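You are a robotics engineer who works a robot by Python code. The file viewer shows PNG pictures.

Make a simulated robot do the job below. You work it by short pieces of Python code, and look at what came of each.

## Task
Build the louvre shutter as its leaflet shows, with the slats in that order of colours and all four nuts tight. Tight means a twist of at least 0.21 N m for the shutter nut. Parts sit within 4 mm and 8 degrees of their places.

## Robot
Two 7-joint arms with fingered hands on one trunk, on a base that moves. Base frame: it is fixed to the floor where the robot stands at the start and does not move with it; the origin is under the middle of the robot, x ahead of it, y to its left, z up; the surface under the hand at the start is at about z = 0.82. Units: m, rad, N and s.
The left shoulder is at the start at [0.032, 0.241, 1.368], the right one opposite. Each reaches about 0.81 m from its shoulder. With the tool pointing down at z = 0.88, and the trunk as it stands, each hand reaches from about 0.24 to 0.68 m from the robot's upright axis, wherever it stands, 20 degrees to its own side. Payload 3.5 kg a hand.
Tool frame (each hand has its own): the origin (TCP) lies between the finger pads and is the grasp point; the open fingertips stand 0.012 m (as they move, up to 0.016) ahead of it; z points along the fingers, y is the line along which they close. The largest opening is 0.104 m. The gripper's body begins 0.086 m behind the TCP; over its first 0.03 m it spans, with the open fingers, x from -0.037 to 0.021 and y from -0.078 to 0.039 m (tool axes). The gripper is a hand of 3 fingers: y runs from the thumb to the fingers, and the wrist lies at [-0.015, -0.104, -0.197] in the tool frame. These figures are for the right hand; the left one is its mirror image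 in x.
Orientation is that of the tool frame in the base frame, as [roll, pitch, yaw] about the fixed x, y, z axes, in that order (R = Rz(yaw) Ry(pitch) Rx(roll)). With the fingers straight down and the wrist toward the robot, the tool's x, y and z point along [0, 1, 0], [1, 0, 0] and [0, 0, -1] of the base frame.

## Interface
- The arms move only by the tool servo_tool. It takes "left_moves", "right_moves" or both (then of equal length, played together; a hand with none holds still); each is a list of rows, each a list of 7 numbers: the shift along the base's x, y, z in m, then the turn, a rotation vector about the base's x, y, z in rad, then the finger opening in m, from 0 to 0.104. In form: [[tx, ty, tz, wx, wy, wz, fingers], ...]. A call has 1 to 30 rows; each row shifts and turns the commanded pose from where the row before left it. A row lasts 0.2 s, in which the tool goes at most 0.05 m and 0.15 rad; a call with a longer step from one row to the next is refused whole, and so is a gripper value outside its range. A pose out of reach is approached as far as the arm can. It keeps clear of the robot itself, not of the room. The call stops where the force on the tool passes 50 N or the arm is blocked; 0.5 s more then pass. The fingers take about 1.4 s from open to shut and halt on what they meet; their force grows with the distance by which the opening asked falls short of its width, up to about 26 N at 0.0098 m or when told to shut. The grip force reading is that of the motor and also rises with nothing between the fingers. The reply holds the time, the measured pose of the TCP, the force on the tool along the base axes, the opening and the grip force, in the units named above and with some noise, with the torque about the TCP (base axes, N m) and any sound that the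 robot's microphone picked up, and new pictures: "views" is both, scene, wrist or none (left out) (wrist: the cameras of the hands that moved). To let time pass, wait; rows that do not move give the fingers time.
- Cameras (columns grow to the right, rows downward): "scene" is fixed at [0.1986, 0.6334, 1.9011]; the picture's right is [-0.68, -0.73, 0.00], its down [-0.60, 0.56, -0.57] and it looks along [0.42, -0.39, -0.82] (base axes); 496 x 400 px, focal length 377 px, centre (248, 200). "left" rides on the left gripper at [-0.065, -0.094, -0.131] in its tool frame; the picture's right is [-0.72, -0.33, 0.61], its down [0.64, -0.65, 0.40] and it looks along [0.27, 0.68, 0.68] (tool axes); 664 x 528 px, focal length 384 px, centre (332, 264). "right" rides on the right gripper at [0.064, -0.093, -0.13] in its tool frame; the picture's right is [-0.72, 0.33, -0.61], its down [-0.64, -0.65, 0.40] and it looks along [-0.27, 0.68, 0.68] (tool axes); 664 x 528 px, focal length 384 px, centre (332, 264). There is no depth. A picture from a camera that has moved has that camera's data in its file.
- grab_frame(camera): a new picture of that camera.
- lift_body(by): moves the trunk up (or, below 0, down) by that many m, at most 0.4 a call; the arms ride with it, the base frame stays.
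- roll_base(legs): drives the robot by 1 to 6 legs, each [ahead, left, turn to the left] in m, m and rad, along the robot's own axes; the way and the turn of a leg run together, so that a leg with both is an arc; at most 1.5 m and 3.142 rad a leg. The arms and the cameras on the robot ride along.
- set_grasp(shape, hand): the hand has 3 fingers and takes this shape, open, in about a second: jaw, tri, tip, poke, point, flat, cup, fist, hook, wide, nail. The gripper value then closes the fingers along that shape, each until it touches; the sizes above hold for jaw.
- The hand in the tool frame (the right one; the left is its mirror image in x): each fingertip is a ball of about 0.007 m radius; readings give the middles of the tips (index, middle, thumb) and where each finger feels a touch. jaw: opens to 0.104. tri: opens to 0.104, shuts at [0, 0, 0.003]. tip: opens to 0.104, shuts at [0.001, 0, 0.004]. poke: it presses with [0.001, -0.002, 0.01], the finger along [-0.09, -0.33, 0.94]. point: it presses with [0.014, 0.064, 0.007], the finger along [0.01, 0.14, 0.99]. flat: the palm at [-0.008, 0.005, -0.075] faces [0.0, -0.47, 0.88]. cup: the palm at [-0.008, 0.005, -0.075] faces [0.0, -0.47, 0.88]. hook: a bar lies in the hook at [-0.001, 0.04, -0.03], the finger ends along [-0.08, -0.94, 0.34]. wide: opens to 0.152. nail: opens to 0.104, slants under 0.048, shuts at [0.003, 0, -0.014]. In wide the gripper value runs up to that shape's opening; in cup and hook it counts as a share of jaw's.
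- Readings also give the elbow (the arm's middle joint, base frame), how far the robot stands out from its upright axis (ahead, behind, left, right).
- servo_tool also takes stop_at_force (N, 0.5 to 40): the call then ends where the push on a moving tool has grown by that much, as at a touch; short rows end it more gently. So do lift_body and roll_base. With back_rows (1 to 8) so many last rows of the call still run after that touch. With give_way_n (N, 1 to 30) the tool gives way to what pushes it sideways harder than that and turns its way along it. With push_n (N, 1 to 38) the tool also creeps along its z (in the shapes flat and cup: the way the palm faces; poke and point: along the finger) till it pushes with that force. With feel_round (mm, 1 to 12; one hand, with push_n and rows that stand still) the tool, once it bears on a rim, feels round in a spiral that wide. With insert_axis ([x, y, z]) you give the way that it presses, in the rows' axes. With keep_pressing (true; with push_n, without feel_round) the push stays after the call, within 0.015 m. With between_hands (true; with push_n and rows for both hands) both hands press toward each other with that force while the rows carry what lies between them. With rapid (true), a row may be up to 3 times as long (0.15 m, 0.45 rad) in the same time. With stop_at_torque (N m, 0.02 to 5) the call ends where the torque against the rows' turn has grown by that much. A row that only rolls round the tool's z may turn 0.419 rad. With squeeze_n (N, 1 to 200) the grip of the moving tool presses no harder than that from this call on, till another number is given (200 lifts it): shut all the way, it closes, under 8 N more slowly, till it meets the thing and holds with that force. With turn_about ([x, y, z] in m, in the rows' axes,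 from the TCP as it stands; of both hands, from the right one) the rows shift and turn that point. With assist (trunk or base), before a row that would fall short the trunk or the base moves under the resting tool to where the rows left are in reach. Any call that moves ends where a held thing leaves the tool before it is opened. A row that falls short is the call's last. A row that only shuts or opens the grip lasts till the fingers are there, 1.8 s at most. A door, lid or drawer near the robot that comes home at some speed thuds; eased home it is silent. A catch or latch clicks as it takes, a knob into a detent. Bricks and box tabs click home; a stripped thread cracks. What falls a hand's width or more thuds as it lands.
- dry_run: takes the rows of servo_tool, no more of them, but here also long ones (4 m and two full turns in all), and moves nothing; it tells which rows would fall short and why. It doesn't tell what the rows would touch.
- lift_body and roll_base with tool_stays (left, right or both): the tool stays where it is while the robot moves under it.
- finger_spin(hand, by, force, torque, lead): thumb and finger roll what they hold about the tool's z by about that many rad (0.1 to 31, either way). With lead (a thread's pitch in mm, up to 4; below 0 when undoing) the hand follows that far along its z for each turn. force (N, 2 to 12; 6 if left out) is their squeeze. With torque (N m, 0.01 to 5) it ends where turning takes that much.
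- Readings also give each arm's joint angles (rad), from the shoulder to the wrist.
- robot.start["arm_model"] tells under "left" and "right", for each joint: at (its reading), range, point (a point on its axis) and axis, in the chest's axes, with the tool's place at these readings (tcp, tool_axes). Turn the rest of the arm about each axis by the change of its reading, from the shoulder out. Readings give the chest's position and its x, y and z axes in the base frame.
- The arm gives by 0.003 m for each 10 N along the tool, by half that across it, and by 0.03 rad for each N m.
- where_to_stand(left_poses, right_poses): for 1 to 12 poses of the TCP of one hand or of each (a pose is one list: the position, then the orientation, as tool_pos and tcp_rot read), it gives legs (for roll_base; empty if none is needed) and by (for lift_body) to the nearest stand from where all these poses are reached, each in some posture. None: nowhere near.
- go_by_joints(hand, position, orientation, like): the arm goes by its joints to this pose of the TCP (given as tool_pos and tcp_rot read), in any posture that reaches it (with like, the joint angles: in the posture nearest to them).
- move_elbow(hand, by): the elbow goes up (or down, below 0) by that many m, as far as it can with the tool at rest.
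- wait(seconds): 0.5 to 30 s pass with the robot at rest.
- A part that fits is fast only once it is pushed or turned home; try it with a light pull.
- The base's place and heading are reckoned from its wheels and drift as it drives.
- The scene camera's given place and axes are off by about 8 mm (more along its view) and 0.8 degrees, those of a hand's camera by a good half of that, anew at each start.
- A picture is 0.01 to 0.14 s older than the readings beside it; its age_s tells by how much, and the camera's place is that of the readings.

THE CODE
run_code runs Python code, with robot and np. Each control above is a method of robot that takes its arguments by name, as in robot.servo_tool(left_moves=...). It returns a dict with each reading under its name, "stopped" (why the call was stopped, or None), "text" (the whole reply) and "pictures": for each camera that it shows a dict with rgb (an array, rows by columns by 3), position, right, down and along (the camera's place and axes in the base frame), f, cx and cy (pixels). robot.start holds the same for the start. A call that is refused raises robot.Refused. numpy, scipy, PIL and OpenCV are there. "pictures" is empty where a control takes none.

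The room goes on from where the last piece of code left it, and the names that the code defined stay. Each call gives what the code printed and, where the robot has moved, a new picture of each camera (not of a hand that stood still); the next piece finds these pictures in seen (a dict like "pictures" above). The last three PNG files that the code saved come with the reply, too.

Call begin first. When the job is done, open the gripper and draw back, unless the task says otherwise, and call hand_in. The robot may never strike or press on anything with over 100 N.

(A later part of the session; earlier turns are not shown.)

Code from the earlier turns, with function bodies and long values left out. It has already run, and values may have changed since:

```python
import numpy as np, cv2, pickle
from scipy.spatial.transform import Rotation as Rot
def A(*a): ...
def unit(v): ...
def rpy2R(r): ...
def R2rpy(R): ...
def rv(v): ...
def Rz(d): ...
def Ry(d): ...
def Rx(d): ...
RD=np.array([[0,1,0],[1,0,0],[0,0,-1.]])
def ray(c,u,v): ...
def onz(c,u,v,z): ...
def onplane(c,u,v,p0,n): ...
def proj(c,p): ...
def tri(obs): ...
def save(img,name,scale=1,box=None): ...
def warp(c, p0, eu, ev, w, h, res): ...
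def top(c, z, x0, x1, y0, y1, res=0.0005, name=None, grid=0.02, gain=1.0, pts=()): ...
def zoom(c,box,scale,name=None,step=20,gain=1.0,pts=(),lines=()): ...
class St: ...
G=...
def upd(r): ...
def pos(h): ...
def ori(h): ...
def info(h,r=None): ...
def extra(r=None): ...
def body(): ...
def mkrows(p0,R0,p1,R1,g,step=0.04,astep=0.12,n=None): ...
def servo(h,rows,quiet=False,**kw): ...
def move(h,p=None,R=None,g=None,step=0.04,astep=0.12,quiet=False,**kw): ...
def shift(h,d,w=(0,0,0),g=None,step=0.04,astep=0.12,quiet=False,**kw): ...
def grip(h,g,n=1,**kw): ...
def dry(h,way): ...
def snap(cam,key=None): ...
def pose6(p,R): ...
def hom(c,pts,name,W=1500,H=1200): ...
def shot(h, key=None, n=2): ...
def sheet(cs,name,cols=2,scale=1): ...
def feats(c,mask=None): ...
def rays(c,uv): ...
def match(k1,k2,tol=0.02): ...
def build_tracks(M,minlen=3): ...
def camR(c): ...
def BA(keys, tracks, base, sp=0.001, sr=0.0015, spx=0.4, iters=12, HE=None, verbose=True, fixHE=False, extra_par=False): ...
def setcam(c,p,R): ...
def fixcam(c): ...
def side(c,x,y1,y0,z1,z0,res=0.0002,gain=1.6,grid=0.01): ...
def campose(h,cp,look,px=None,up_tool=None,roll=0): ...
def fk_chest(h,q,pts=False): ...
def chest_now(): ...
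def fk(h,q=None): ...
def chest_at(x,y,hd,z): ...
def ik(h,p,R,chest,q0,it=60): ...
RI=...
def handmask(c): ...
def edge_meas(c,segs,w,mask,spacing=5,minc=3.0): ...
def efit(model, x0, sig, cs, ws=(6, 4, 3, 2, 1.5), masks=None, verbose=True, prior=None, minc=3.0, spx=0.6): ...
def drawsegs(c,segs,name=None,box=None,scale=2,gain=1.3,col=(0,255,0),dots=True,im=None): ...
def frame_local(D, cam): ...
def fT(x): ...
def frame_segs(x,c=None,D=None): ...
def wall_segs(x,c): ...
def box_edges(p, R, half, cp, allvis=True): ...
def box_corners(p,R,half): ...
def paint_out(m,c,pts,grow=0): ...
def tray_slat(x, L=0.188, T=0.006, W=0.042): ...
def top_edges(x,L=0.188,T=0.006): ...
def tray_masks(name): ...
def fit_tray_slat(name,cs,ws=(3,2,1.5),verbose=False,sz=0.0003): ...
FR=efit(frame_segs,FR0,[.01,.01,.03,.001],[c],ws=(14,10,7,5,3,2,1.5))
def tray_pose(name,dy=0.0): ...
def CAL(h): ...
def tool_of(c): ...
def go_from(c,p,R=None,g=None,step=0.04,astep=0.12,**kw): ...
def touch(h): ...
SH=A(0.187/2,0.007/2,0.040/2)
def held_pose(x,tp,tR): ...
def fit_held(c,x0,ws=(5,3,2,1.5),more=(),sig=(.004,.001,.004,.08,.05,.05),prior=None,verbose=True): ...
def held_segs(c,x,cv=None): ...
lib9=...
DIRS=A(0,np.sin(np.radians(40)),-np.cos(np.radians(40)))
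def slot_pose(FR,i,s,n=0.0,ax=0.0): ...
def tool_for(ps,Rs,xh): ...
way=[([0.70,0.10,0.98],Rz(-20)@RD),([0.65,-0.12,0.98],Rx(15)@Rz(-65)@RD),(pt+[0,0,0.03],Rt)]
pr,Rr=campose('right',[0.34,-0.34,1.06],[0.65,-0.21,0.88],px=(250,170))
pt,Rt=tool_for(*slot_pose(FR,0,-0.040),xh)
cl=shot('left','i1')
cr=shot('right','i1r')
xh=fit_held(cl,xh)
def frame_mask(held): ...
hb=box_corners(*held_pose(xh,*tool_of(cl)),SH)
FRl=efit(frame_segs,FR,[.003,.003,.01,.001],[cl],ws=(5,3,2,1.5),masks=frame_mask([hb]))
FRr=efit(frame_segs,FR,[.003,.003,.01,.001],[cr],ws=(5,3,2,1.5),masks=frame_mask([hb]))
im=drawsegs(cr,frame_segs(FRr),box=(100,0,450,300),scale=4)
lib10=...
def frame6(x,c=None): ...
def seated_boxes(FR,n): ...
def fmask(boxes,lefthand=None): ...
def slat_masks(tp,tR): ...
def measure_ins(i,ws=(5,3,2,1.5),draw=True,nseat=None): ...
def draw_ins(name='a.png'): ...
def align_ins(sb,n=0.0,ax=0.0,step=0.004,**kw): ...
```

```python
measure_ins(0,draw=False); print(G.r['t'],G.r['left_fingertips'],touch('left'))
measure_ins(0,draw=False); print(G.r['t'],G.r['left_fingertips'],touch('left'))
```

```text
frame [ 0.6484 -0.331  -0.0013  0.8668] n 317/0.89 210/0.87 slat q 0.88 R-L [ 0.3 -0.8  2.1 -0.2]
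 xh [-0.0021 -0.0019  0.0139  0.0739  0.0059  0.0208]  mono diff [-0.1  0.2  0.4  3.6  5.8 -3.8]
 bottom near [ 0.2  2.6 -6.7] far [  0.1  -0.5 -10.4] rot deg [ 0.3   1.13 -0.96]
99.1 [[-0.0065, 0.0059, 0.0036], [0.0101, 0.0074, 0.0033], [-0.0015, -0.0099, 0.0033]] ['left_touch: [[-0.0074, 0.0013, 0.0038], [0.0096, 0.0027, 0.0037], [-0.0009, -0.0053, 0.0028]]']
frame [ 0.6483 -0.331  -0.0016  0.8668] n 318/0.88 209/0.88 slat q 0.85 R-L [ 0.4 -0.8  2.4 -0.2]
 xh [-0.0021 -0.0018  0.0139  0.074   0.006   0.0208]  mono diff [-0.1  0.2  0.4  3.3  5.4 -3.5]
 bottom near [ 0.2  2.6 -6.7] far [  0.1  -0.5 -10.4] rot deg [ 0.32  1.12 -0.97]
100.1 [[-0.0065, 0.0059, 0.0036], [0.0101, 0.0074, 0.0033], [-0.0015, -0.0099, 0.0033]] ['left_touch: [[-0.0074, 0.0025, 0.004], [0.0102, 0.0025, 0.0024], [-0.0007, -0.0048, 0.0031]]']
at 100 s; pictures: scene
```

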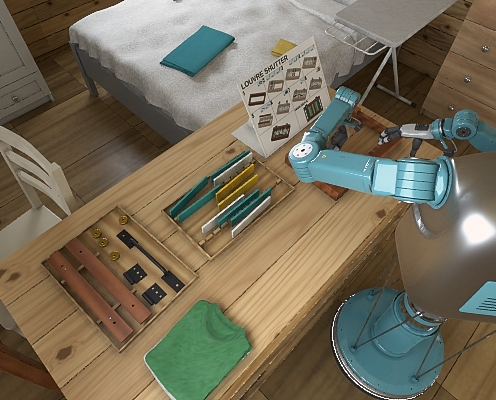

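```python
align_ins(-0.007,quiet=True); measure_ins(0,draw=False)
I=G.ins
if max(abs(I['near'][1]),abs(I['far'][1]))>0.0005 or abs(I['bot'][0])>0.0007:
    align_ins(-0.006,quiet=True); measure_ins(0,draw=False)
draw_ins(); print(G.r['left_fingertips'])
```

```text
frame [ 0.6492 -0.332   0.0003  0.8665] n 316/0.85 211/0.88 slat q 0.89 R-L [-0.4  0.2  0.7  0. ]
 xh [-0.002  -0.0019  0.0138  0.0747  0.0071  0.0201]  mono diff [-0.1  0.2  0.3  3.   5.2 -3.4]
 bottom near [-0.5  0.  -7. ] far [-0.5  0.2 -7. ] rot deg [0.02 0.   0.05]
[[-0.0065, 0.0059, 0.0036], [0.0101, 0.0074, 0.0033], [-0.0015, -0.0099, 0.0033]]
at 102 s; pictures: scene, a.png
```

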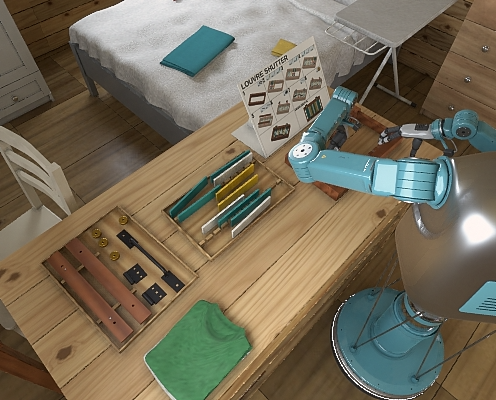

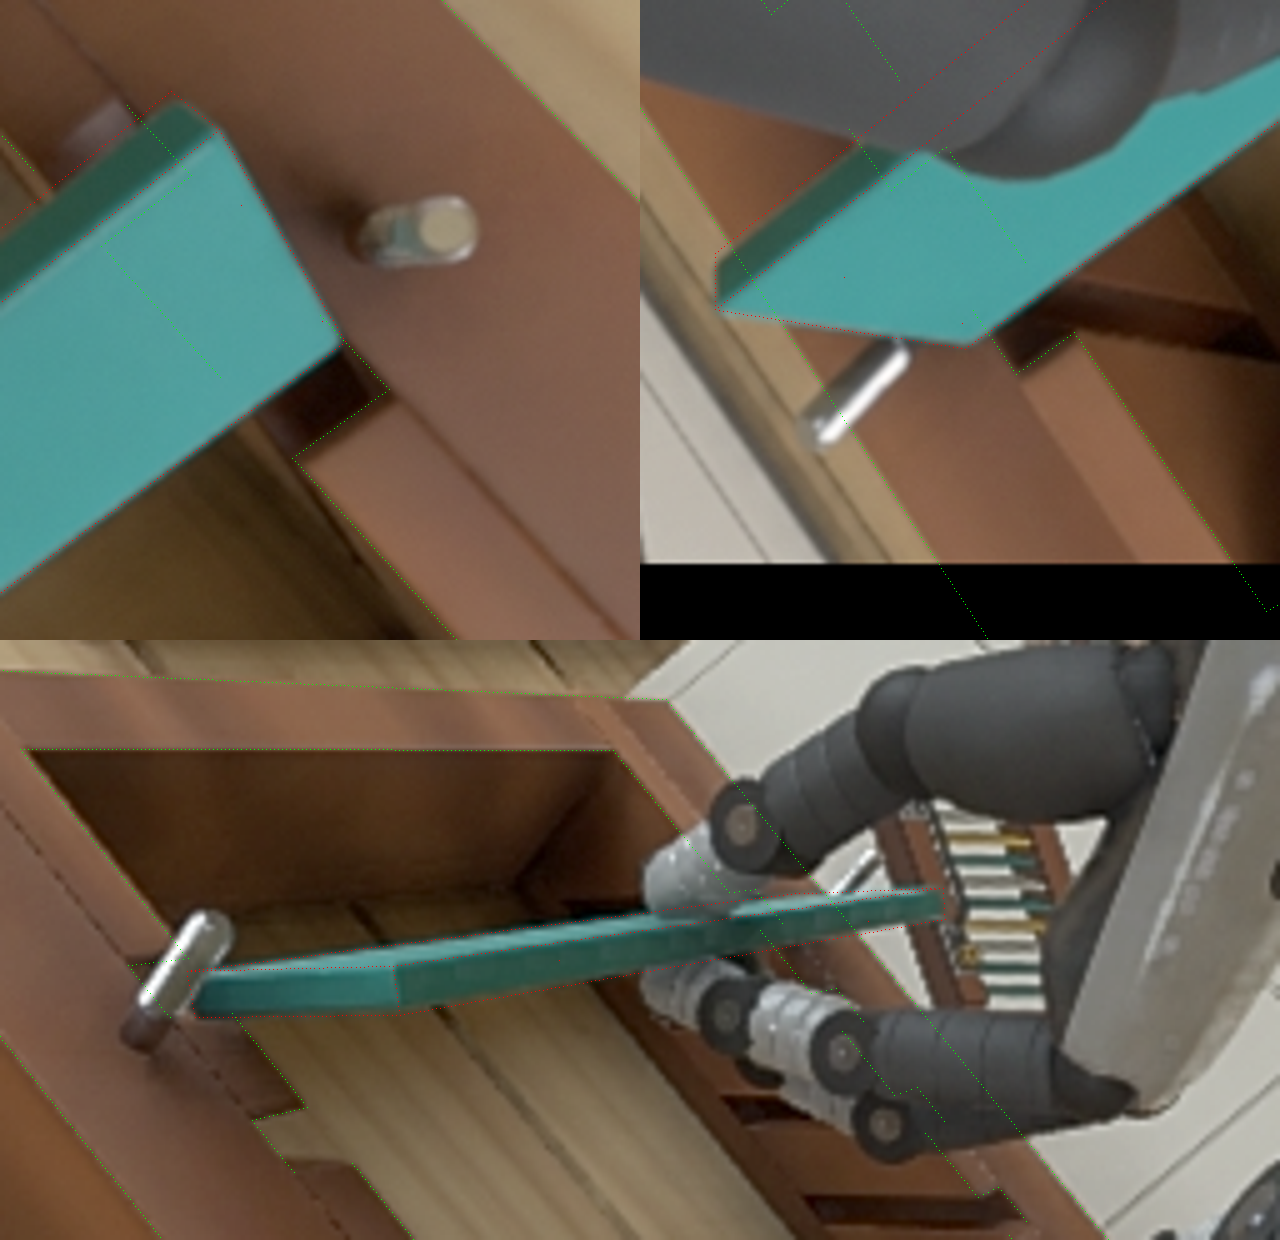

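```python
align_ins(0.010,n=0.0003,ax=0.0002,step=0.002,stop_at_force=3); measure_ins(0)
```

```text
L t 104.1 p [0.6504, -0.209, 0.8841] rpy [-144.2   -0.3    1.1] F [0.6, -0.5, -0.1] M [0.01, -0.03, 0.02] w 0.0025 gf 11.6 
   | left_touch: [[-0.0075, 0.002, 0.0041], [0.0102, 0.0027, 0.0036], [-0.0007, -0.0043, 0.0029]]
   | left joints allow a turn about the tool's z of: [1.396, -1.571]
frame [ 0.6491 -0.3321 -0.0008  0.8672] n 304/0.87 210/0.79 slat q 0.86 R-L [-0.7  0.1  1.2 -0.4]
 xh [-0.002  -0.0024  0.0135  0.1138 -0.0042  0.0197]  mono diff [-0.2  0.4  0.7  6.1  9.1 -6.1]
 bottom near [-0.7 -1.1  9.4] far [-0.7 -1.  11.6] rot deg [ 2.29 -0.67  0.04]
at 105 s; pictures: scene, left, a.png
```

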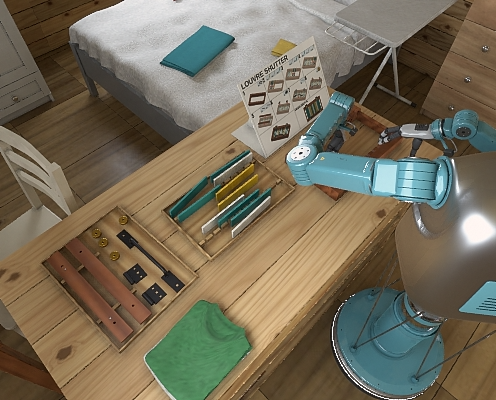

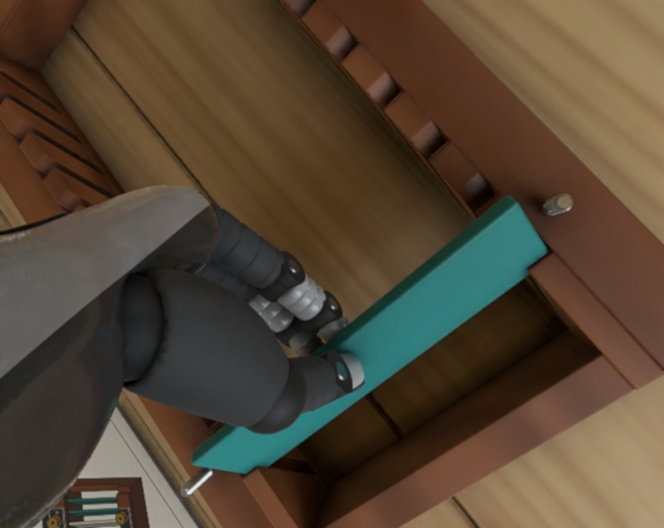

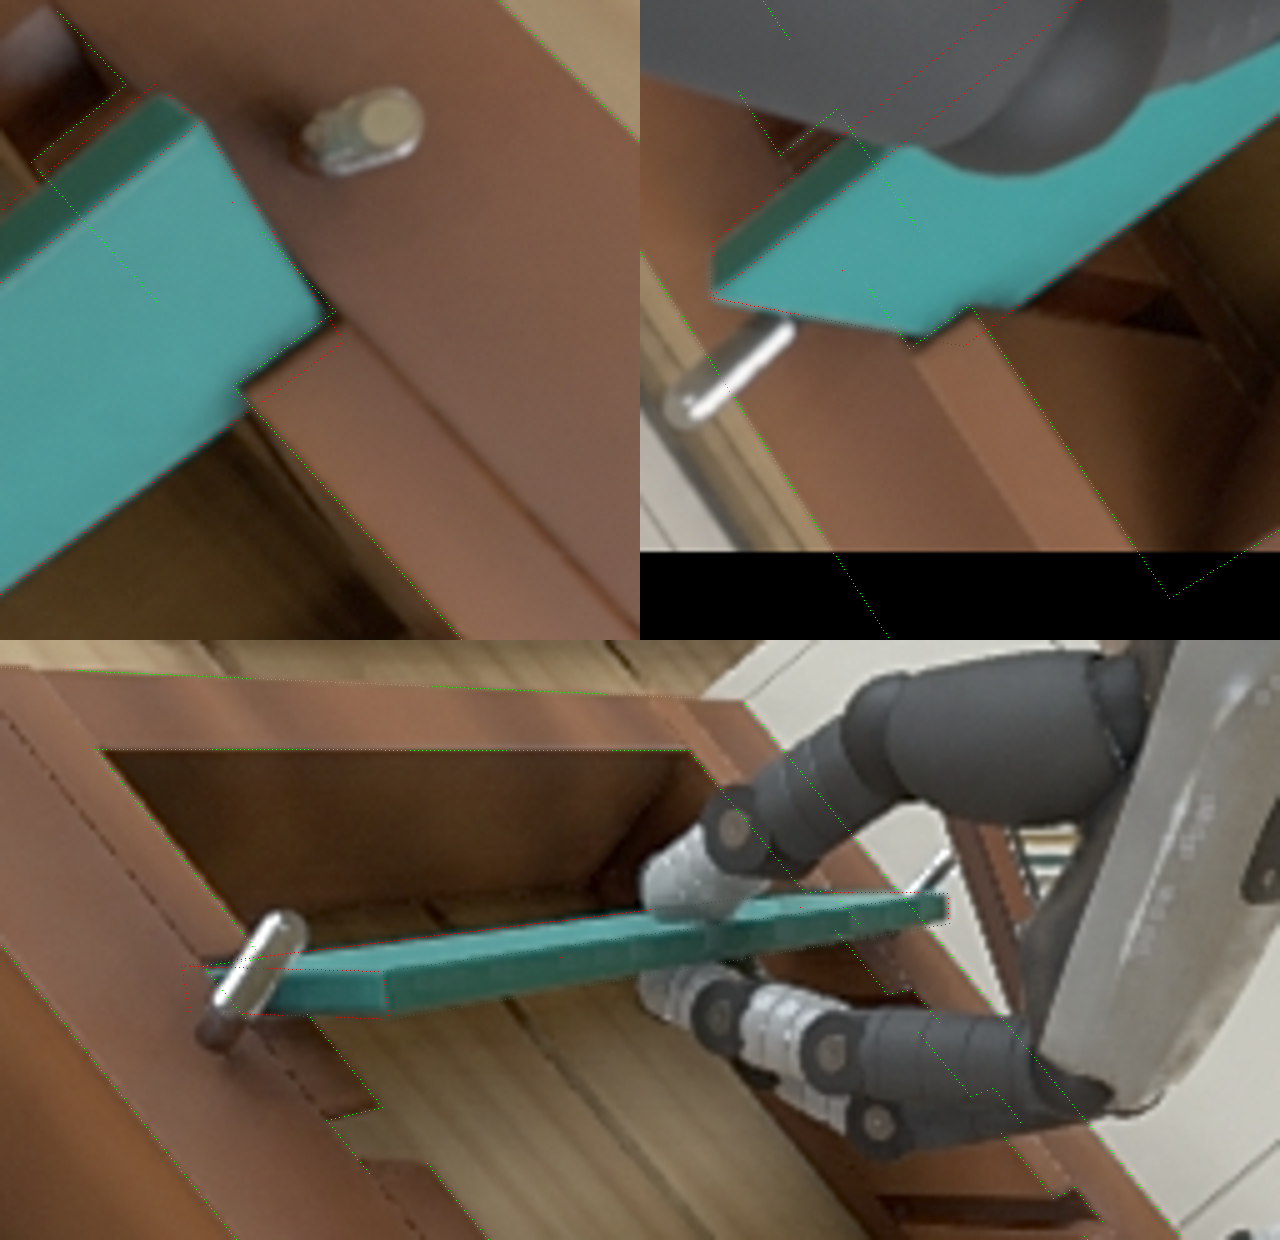

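```python
Rs=G.ins['Rsl']
shift('left',Rs@A(0.0004,-0.001,0.004),step=0.003,stop_at_force=4)
shift('left',Rs@A(0,0,0.029),step=0.003,stop_at_force=4); measure_ins(0)
```

```text
L t 105.8 p [0.6498, -0.2065, 0.882] rpy [-144.3   -0.3    1.1] F [0.2, 0.4, -0.6] M [0.02, 0.0, 0.02] w 0.0025 gf 11.7 
   | left_touch: [[-0.0075, 0.0022, 0.0042], [0.0093, 0.0031, 0.0028], [-0.0011, -0.0037, 0.0029]]
   | left joints allow a turn about the tool's z of: [1.396, -1.571]
L t 108.2 p [0.6517, -0.1884, 0.8602] rpy [-144.3   -0.3    1.1] F [-0.3, -1.2, -1.3] M [-0.05, 0.01, 0.01] w 0.0024 gf 12.2 
   | left_touch: [[-0.0076, 0.0029, 0.0036], [0.01, 0.0031, 0.0041], [-0.0012, -0.0038, 0.0028]]
   | left joints allow a turn about the tool's z of: [1.571, -1.396]
frame [ 0.6491 -0.332  -0.0018  0.8667] n 291/0.82 198/0.87 slat q 0.72 R-L [-1.5 -0.1 -1.4  0.2]
 xh [-0.0023 -0.0014  0.0145  0.1007  0.0338  0.006 ]  mono diff [-0.3  0.8  1.  16.6 12.9 -8.6]
 bottom near [ 0.4  0.4 45.8] far [ 0.3 -2.3 41.1] rot deg [ 1.54  1.43 -0.84]
at 109 s; pictures: scene, left, a.png
```

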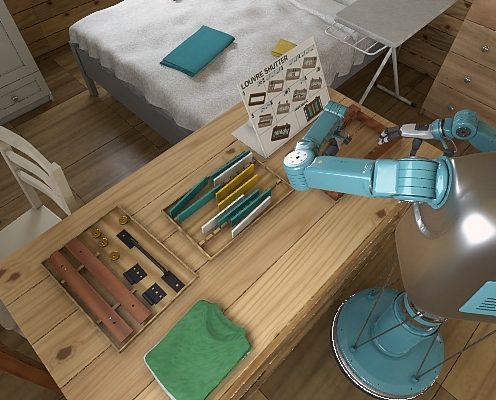

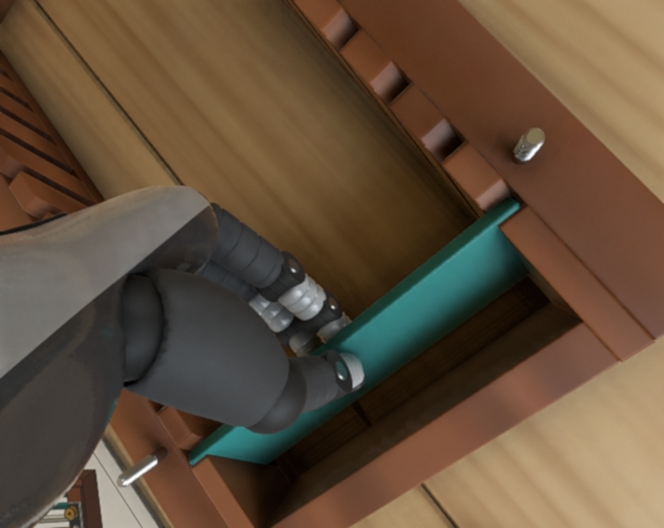

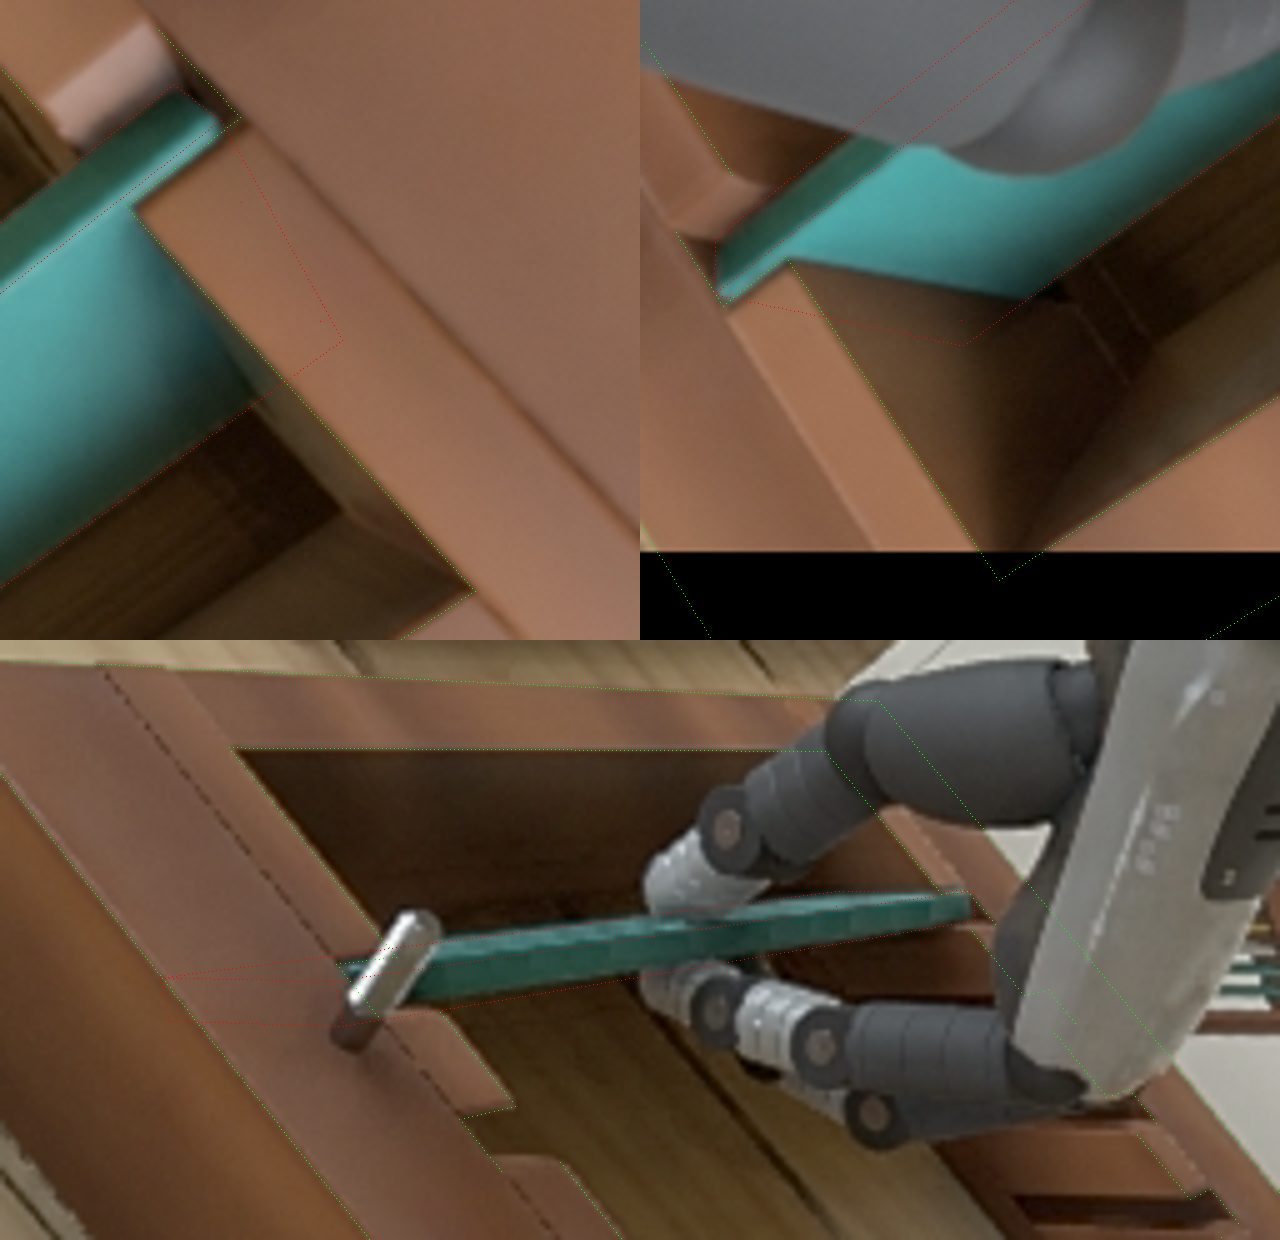

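```python
grip('left',0.014,1); shift('left',Rs@A(0,0,-0.045),step=0.012); grip('left',0.016,quiet=True)
cl=shot('left'); cr=shot('right')
def seat_fit(i,cs):
    def md(x,c):
        p,R=slot_pose(G.FR,i,x[0],x[1],x[2]); R=R@rv(x[3:6]); S=[]
        for b in (-1,1): S.append((p+R@A(-0.08,b*SH[1],-SH[2]),p+R@A(0.08,b*SH[1],-SH[2])))
        return S
    x=efit(md,[0.025,-0.0008,0,0,0,0],[.005,.0005,1e-5,1e-4,.03,.002],cs,ws=(4,3,2,1.5),verbose=False)
    print('seat',i,np.round(x*1000,1)); return x
seat_fit(0,[cl,cr]); del G.slats['T3']
save(cr,'a.png',4,(100,80,420,300))
```

```text
L t 110.8 p [0.6517, -0.1879, 0.8603] rpy [-144.3   -0.3    1.1] F [-0.8, -0.3, -0.1] M [0.02, -0.01, -0.01] w 0.015 gf 0.1 
   | left_mean force: [-0.18, -0.55, -0.44]
   | right_mean force: [0.1, 0.2, -0.04]
   | left joints allow a turn about the tool's z of: [1.571, -1.396]
L t 112.0 p [0.6506, -0.2144, 0.8944] rpy [-144.3   -0.3    1.1] F [-0.1, 0.5, -0.2] M [-0.05, 0.03, 0.0] w 0.0151 gf 0.3 
   | left joints allow a turn about the tool's z of: [1.396, -1.571]
seat 0 [26.8  0.3  0.   0.   2.8 -0. ]
at 113 s; pictures: scene, left, a.png
```

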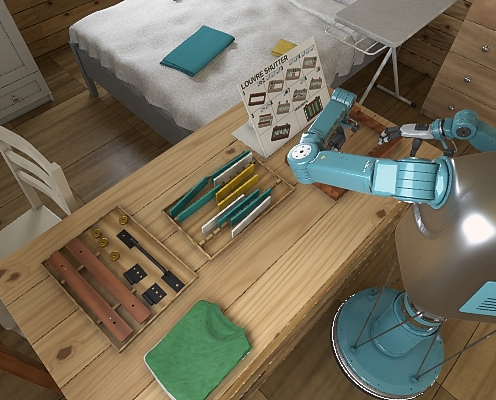

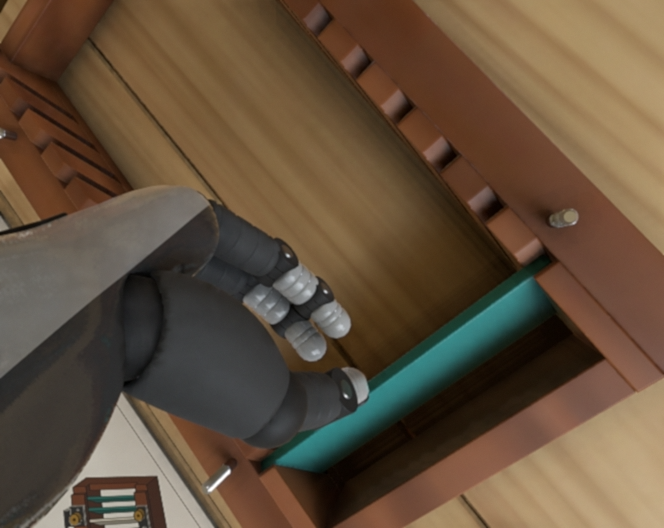

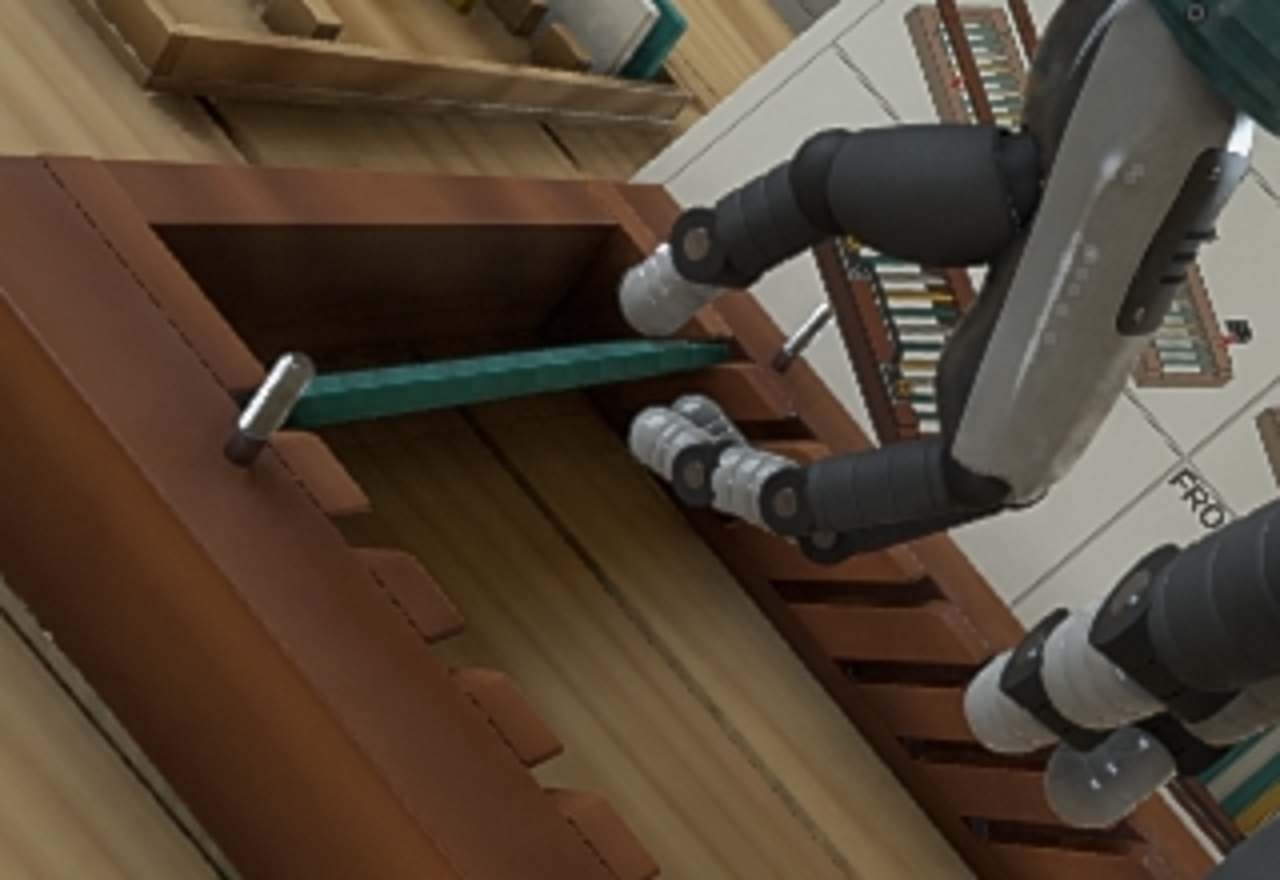

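```python
lib11=r'''
class Abort(Exception): pass
def chk(r):
    if r['stopped']: raise Abort(r['stopped'])
    return r
def path(h,way,step=0.035,astep=0.11,g=None):
    p0,R0=pos(h),ori(h); rows=[]
    for p,R in way:
        rows+=mkrows(p0,R0,p,R,G.grip[h] if g is None else g,step,astep); p0,R0=A(p),R
    chk(servo(h,rows,quiet=True))
    e=np.linalg.norm(pos(h)-p0); a=Rot.from_matrix(ori(h)@R0.T).magnitude()
    if e>0.008 or a>0.04: info(h); extra(); raise Abort('fell short %.4f %.3f'%(e,a))
WAY=[([0.65,-0.12,0.98],Rx(15)@Rz(-65)@RD),([0.70,0.08,0.98],Rz(-20)@RD)]
def hover_slat(name,dy=0.0,g=0.016,back=True,h=0.05):
    p,R=tray_pose(name,dy)
    way=([(pos('left')+[0,-0.01,0.05],ori('left'))]+WAY if back else [])+[(p+[0,0,h],R)]
    path('left',way,g=g)
    c=shot('left'); x=fit_tray_slat(name,[c],ws=(5,3,2,1.5)); print(name,x,'moved',np.round((x-G.slats[name])*1000,1),'q',np.mean(np.abs(G.lastfit[1])<0.7).round(2),G.r['left_joint angles'],G.r['left_elbow'])
    if np.abs((x-G.slats[name])[:2]).max()>0.004: raise Abort('slat not where expected')
    G.slats[name]=x; return c
def descend_slat(name,c,dy=0.0,depth=0.0065,dx=0.0,Rx_=np.eye(3),low=0.017):
    p,R=tray_pose(name,dy); off=R[:,1]*dx
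    chk(go_from(c,p+off+[0,0,low],R@Rx_,step=0.012,quiet=True))
    for k in range(3):
        c=shot('left'); G.slats[name]=fit_tray_slat(name,[c]); p,R=tray_pose(name,dy); e=R.T@(tool_of(c)[0]-p-off); print(' low hover err',np.round(e*1000,1))
        if abs(e[1])<0.0012: break
        chk(go_from(c,p+off+[0,0,low],R@Rx_,quiet=True))
    chk(go_from(c,p+off+[0,0,-depth],R@Rx_,step=0.004,stop_at_force=3,quiet=True))
    c=shot('left'); x=fit_tray_slat(name,[c]); e=R.T@(tool_of(c)[0]-A(x[0],x[1],x[3])); print(' astride',np.round(e*1000,1),'slat moved',np.round((x-G.slats[name])*1000,1))
    G.xh=np.r_[tool_of(c)[1].T@(tray_slat(x)[0]-tool_of(c)[0]),Rot.from_matrix(tool_of(c)[1].T@tray_slat(x)[1]).as_rotvec()]
    return c
def lift_slat(name,sq=14):
    grip('left',0.0,1,squeeze_n=sq,quiet=True); print(' grip',G.r['left_gripper_width'],G.r['left_finger_force'],touch('left'))
    chk(shift('left',[0,0,0.016],step=0.004,quiet=True,stop_at_force=5)); chk(shift('left',[0,0,0.065],step=0.02,quiet=True))
    c=shot('left'); G.xh=fit_held(c,G.xh+A(0,-0.001,0,0.03,0,0.02),ws=(7,5,3,2,1.5))
    if np.mean(np.abs(G.lastfit[1])<0.7)<0.6: raise Abort('held fit poor')
    G.slats.pop(name,None); return c
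def observer(i):
    y=G.FR[1]+0.1377-0.031*i
    pr,Rr=campose('right',[0.34,y-0.146,1.06],[0.65,y-0.016,0.88],px=(250,170)); path('right',[(pr,Rr)])
def carry_slat(i):
    observer(i)
    pt,Rt=tool_for(*slot_pose(G.FR,i,-0.042),G.xh)
    path('left',WAY[::-1]+[(pt+[0,-0.015,0.045],Rt),(pt,Rt)],step=0.03,astep=0.1)
def line_up(i,n0=-0.0002):
    measure_ins(i,ws=(7,5,3,2,1.5),draw=False)
    for k in range(5):
        chk(align_ins(-0.010 if k==0 else -0.007,n=n0,quiet=True)); I=measure_ins(i,draw=False)
        if max(abs(I['near'][1]-n0),abs(I['far'][1]-n0))<0.0007 and abs(I['bot'][0])<0.0008 and abs(I['near'][2]-I['far'][2])<0.003 and abs(I['e'][0])<0.03 and min(I['q'])>0.65: draw_ins(); return True
    draw_ins(); raise Abort('not lined up')
def insert_slat(i,n0=-0.0002):
    chk(align_ins(0.012,n=n0,step=0.002,stop_at_force=3,quiet=True)); I=measure_ins(i)
    if min(I['near'][2],I['far'][2])<0.007: raise Abort('an end is not in')
    Rs=I['Rsl']; chk(shift('left',Rs@A(-0.5*I['bot'][0],0,0.0415-I['bot'][2]),step=0.003,stop_at_force=4))
def release_slat(i):
    Rs=G.ins['Rsl']; grip('left',0.012,1,quiet=True); chk(shift('left',Rs@A(0,0,-0.045),step=0.012,quiet=True,stop_at_force=5))
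    cl=shot('left'); cr=shot('right'); seat_fit(i,[cl,cr])
    u,v=proj(cr,slot_pose(G.FR,i,0)[0]); save(cr,'b.png',4,(u-150,v-100,u+130,v+100))
'''
open('lib11.py','w').write(lib11); exec(lib11)
c=hover_slat('T4'); c=descend_slat('T4',c); c=lift_slat('T4')
drawsegs(c,held_segs(c,G.xh),'a.png',col=(255,0,0))
```

```text
T4 [0.8311 0.2363 0.0128 0.8681] moved [ 0.9 -0.7 -3.6 -0.2] q 0.97 [-0.101, 1.951, -1.286, 1.251, 1.14, 0.323, 1.52] [0.5512, 0.1484, 1.3116]
 low hover err [ -0.1   1.9 -18.1]
 low hover err [  0.8  -0.5 -17.2]
 astride [1.1 0.  7.1] slat moved [-0.8 -0.1 -2.1 -0.1]
 grip 0.0036 14.0 ['left_touch: [[-0.0056, 0.0018, 0.0042], [0.011, 0.0018, 0.0039], [0.0, -0.0055, 0.0033]]']
fit n 151 med 0.25 in 0.81 x [-0.0019 -0.      0.0148  0.0664  0.0344 -0.0378] sd [0.1489 0.2032 0.3107 2.9749 4.1949 3.069 ]
at 128 s; pictures: scene, left, a.png
```

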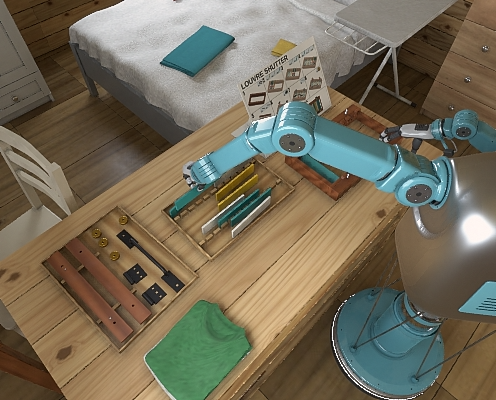

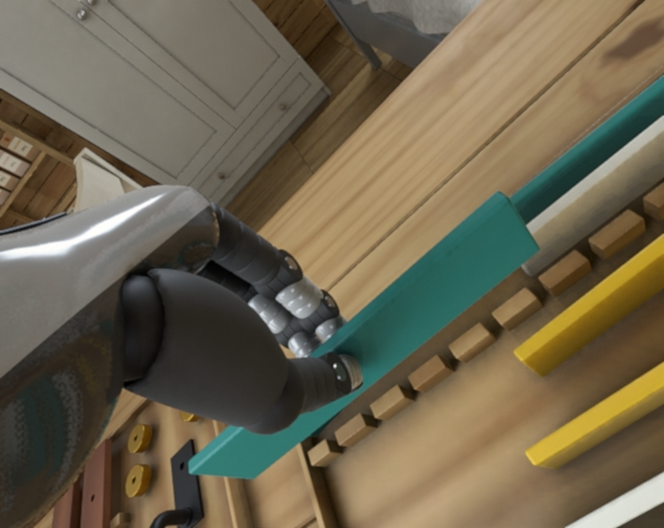

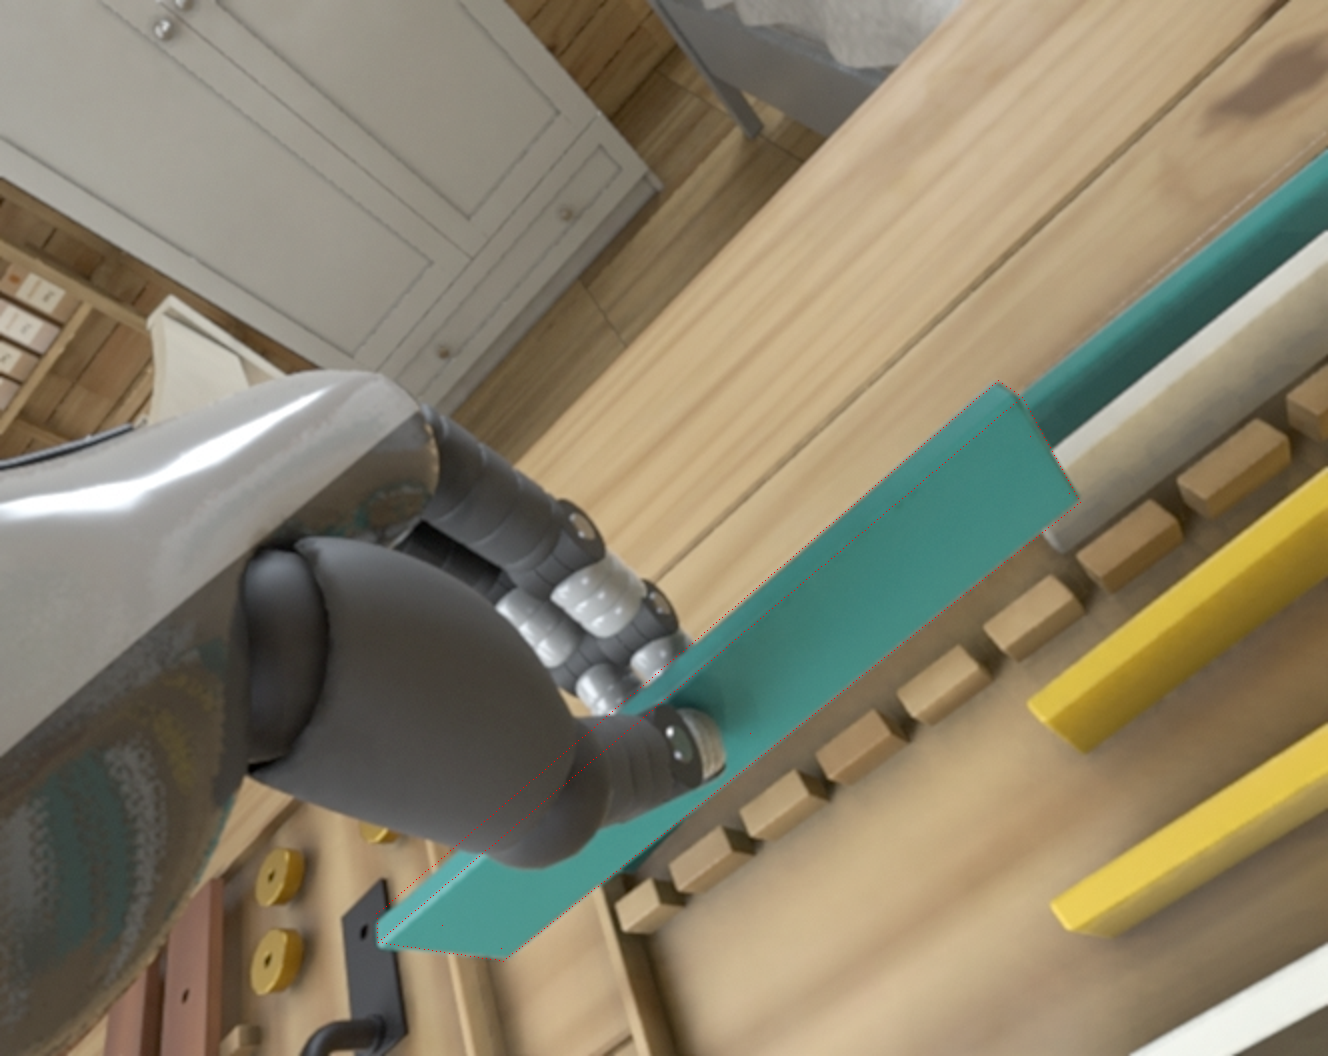

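```python
G.xh[3:]=[0.06,0.01,-0.015]
carry_slat(1); line_up(1)
```

```text
frame [ 0.6489 -0.3314  0.0018  0.8656] n 250/0.75 234/0.91 slat q 0.89 R-L [-1.1 -0.4 -4.1  1.3]
 xh [-0.0008 -0.0016  0.0126  0.0778 -0.0059 -0.0167]  mono diff [-0.2  0.5  0.7  5.9  8.8 -5.9]
 bottom near [  3.3   3.  -24.6] far [  3.3   2.8 -21.5] rot deg [ 0.52 -0.95 -0.05]
frame [ 0.6494 -0.3318 -0.      0.8667] n 263/0.85 232/0.93 slat q 0.91 R-L [-1.7 -0.  -2.5  0.3]
 xh [-0.0007 -0.0016  0.0126  0.0808 -0.0038 -0.006 ]  mono diff [-0.1  0.2  0.3  2.9  4.  -2.7]
 bottom near [ -1.8  -3.7 -13.2] far [ -1.8  -1.4 -12.6] rot deg [ 0.33 -0.21  0.71]
frame [ 0.6489 -0.3314  0.0007  0.8662] n 251/0.84 232/0.92 slat q 0.89 R-L [-1.3 -0.4 -3.   0.8]
 xh [-0.0007 -0.0016  0.0127  0.0828 -0.0011 -0.0077]  mono diff [-0.   0.1  0.2  1.7  1.4 -0.9]
 bottom near [ 0.4  0.2 -5.7] far [ 0.4  0.4 -8. ] rot deg [0.26 0.72 0.05]
at 138 s; pictures: scene, right, left, a.png
```

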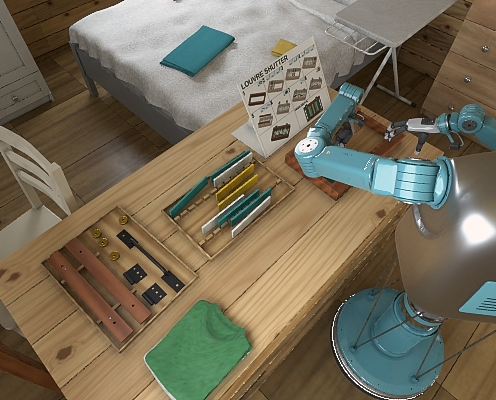

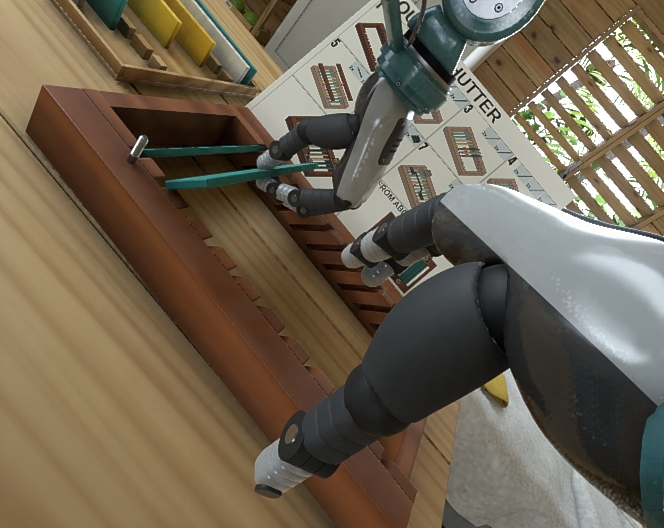

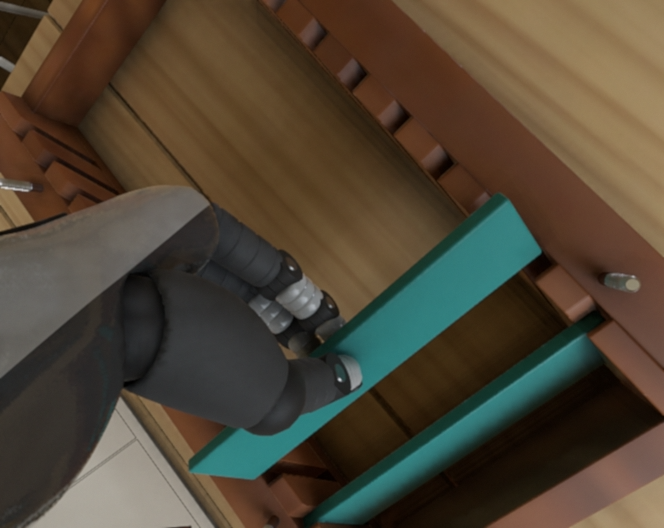

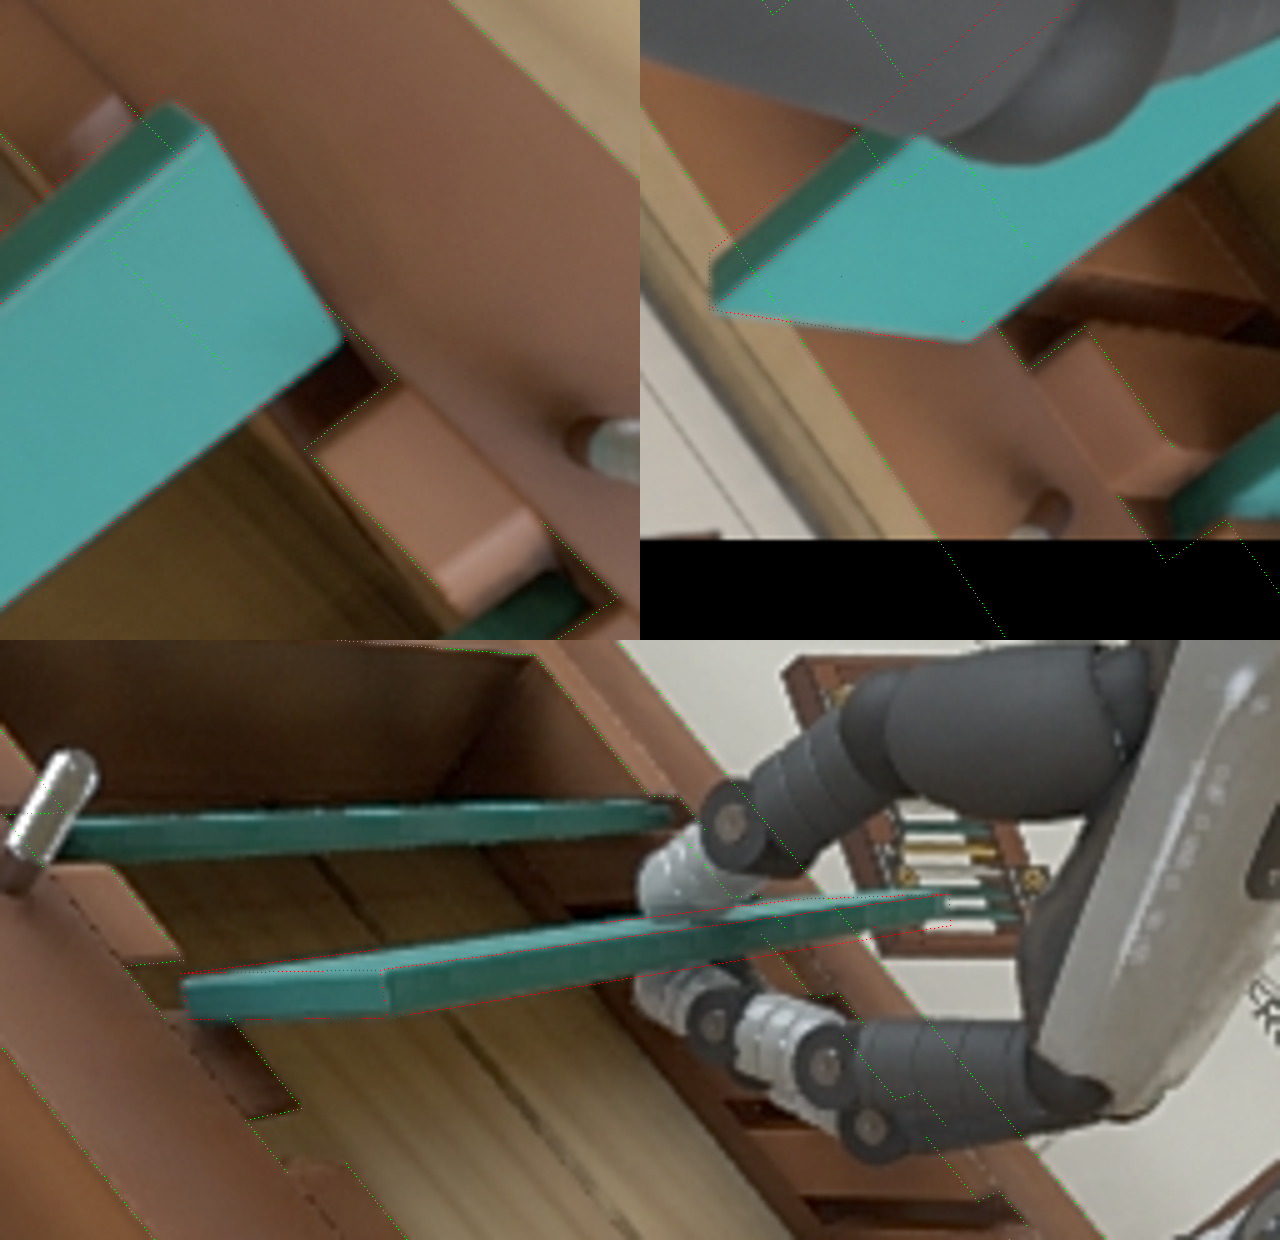

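```python
insert_slat(1); release_slat(1)
```

```text
frame [ 0.6485 -0.3312  0.0001  0.8661] n 245/0.86 229/0.90 slat q 0.84 R-L [-0.8 -0.6 -2.5  0.9]
 xh [-0.0008 -0.002   0.0123  0.0897 -0.0039 -0.0093]  mono diff [-0.2  0.5  0.8  5.9  6.5 -4.5]
 bottom near [-0.3 -0.8 11.9] far [-0.3 -1.5 12. ] rot deg [ 0.34 -0.02 -0.2 ]
L t 144.1 p [0.6493, -0.2176, 0.8587] rpy [-144.8    0.1   -0.3] F [-0.1, -1.1, -0.1] M [0.02, -0.01, 0.02] w 0.004 gf 14.4 
   | left_touch: [[-0.0063, 0.003, 0.0027], [0.0115, 0.0028, 0.0029], [0.0, -0.004, 0.0024]]
   | left joints allow a turn about the tool's z of: [1.396, -1.396]
seat 1 [26.  -0.1  0.   0.  14.1  0.3]
at 148 s; pictures: scene, left, a.png, b.png
```

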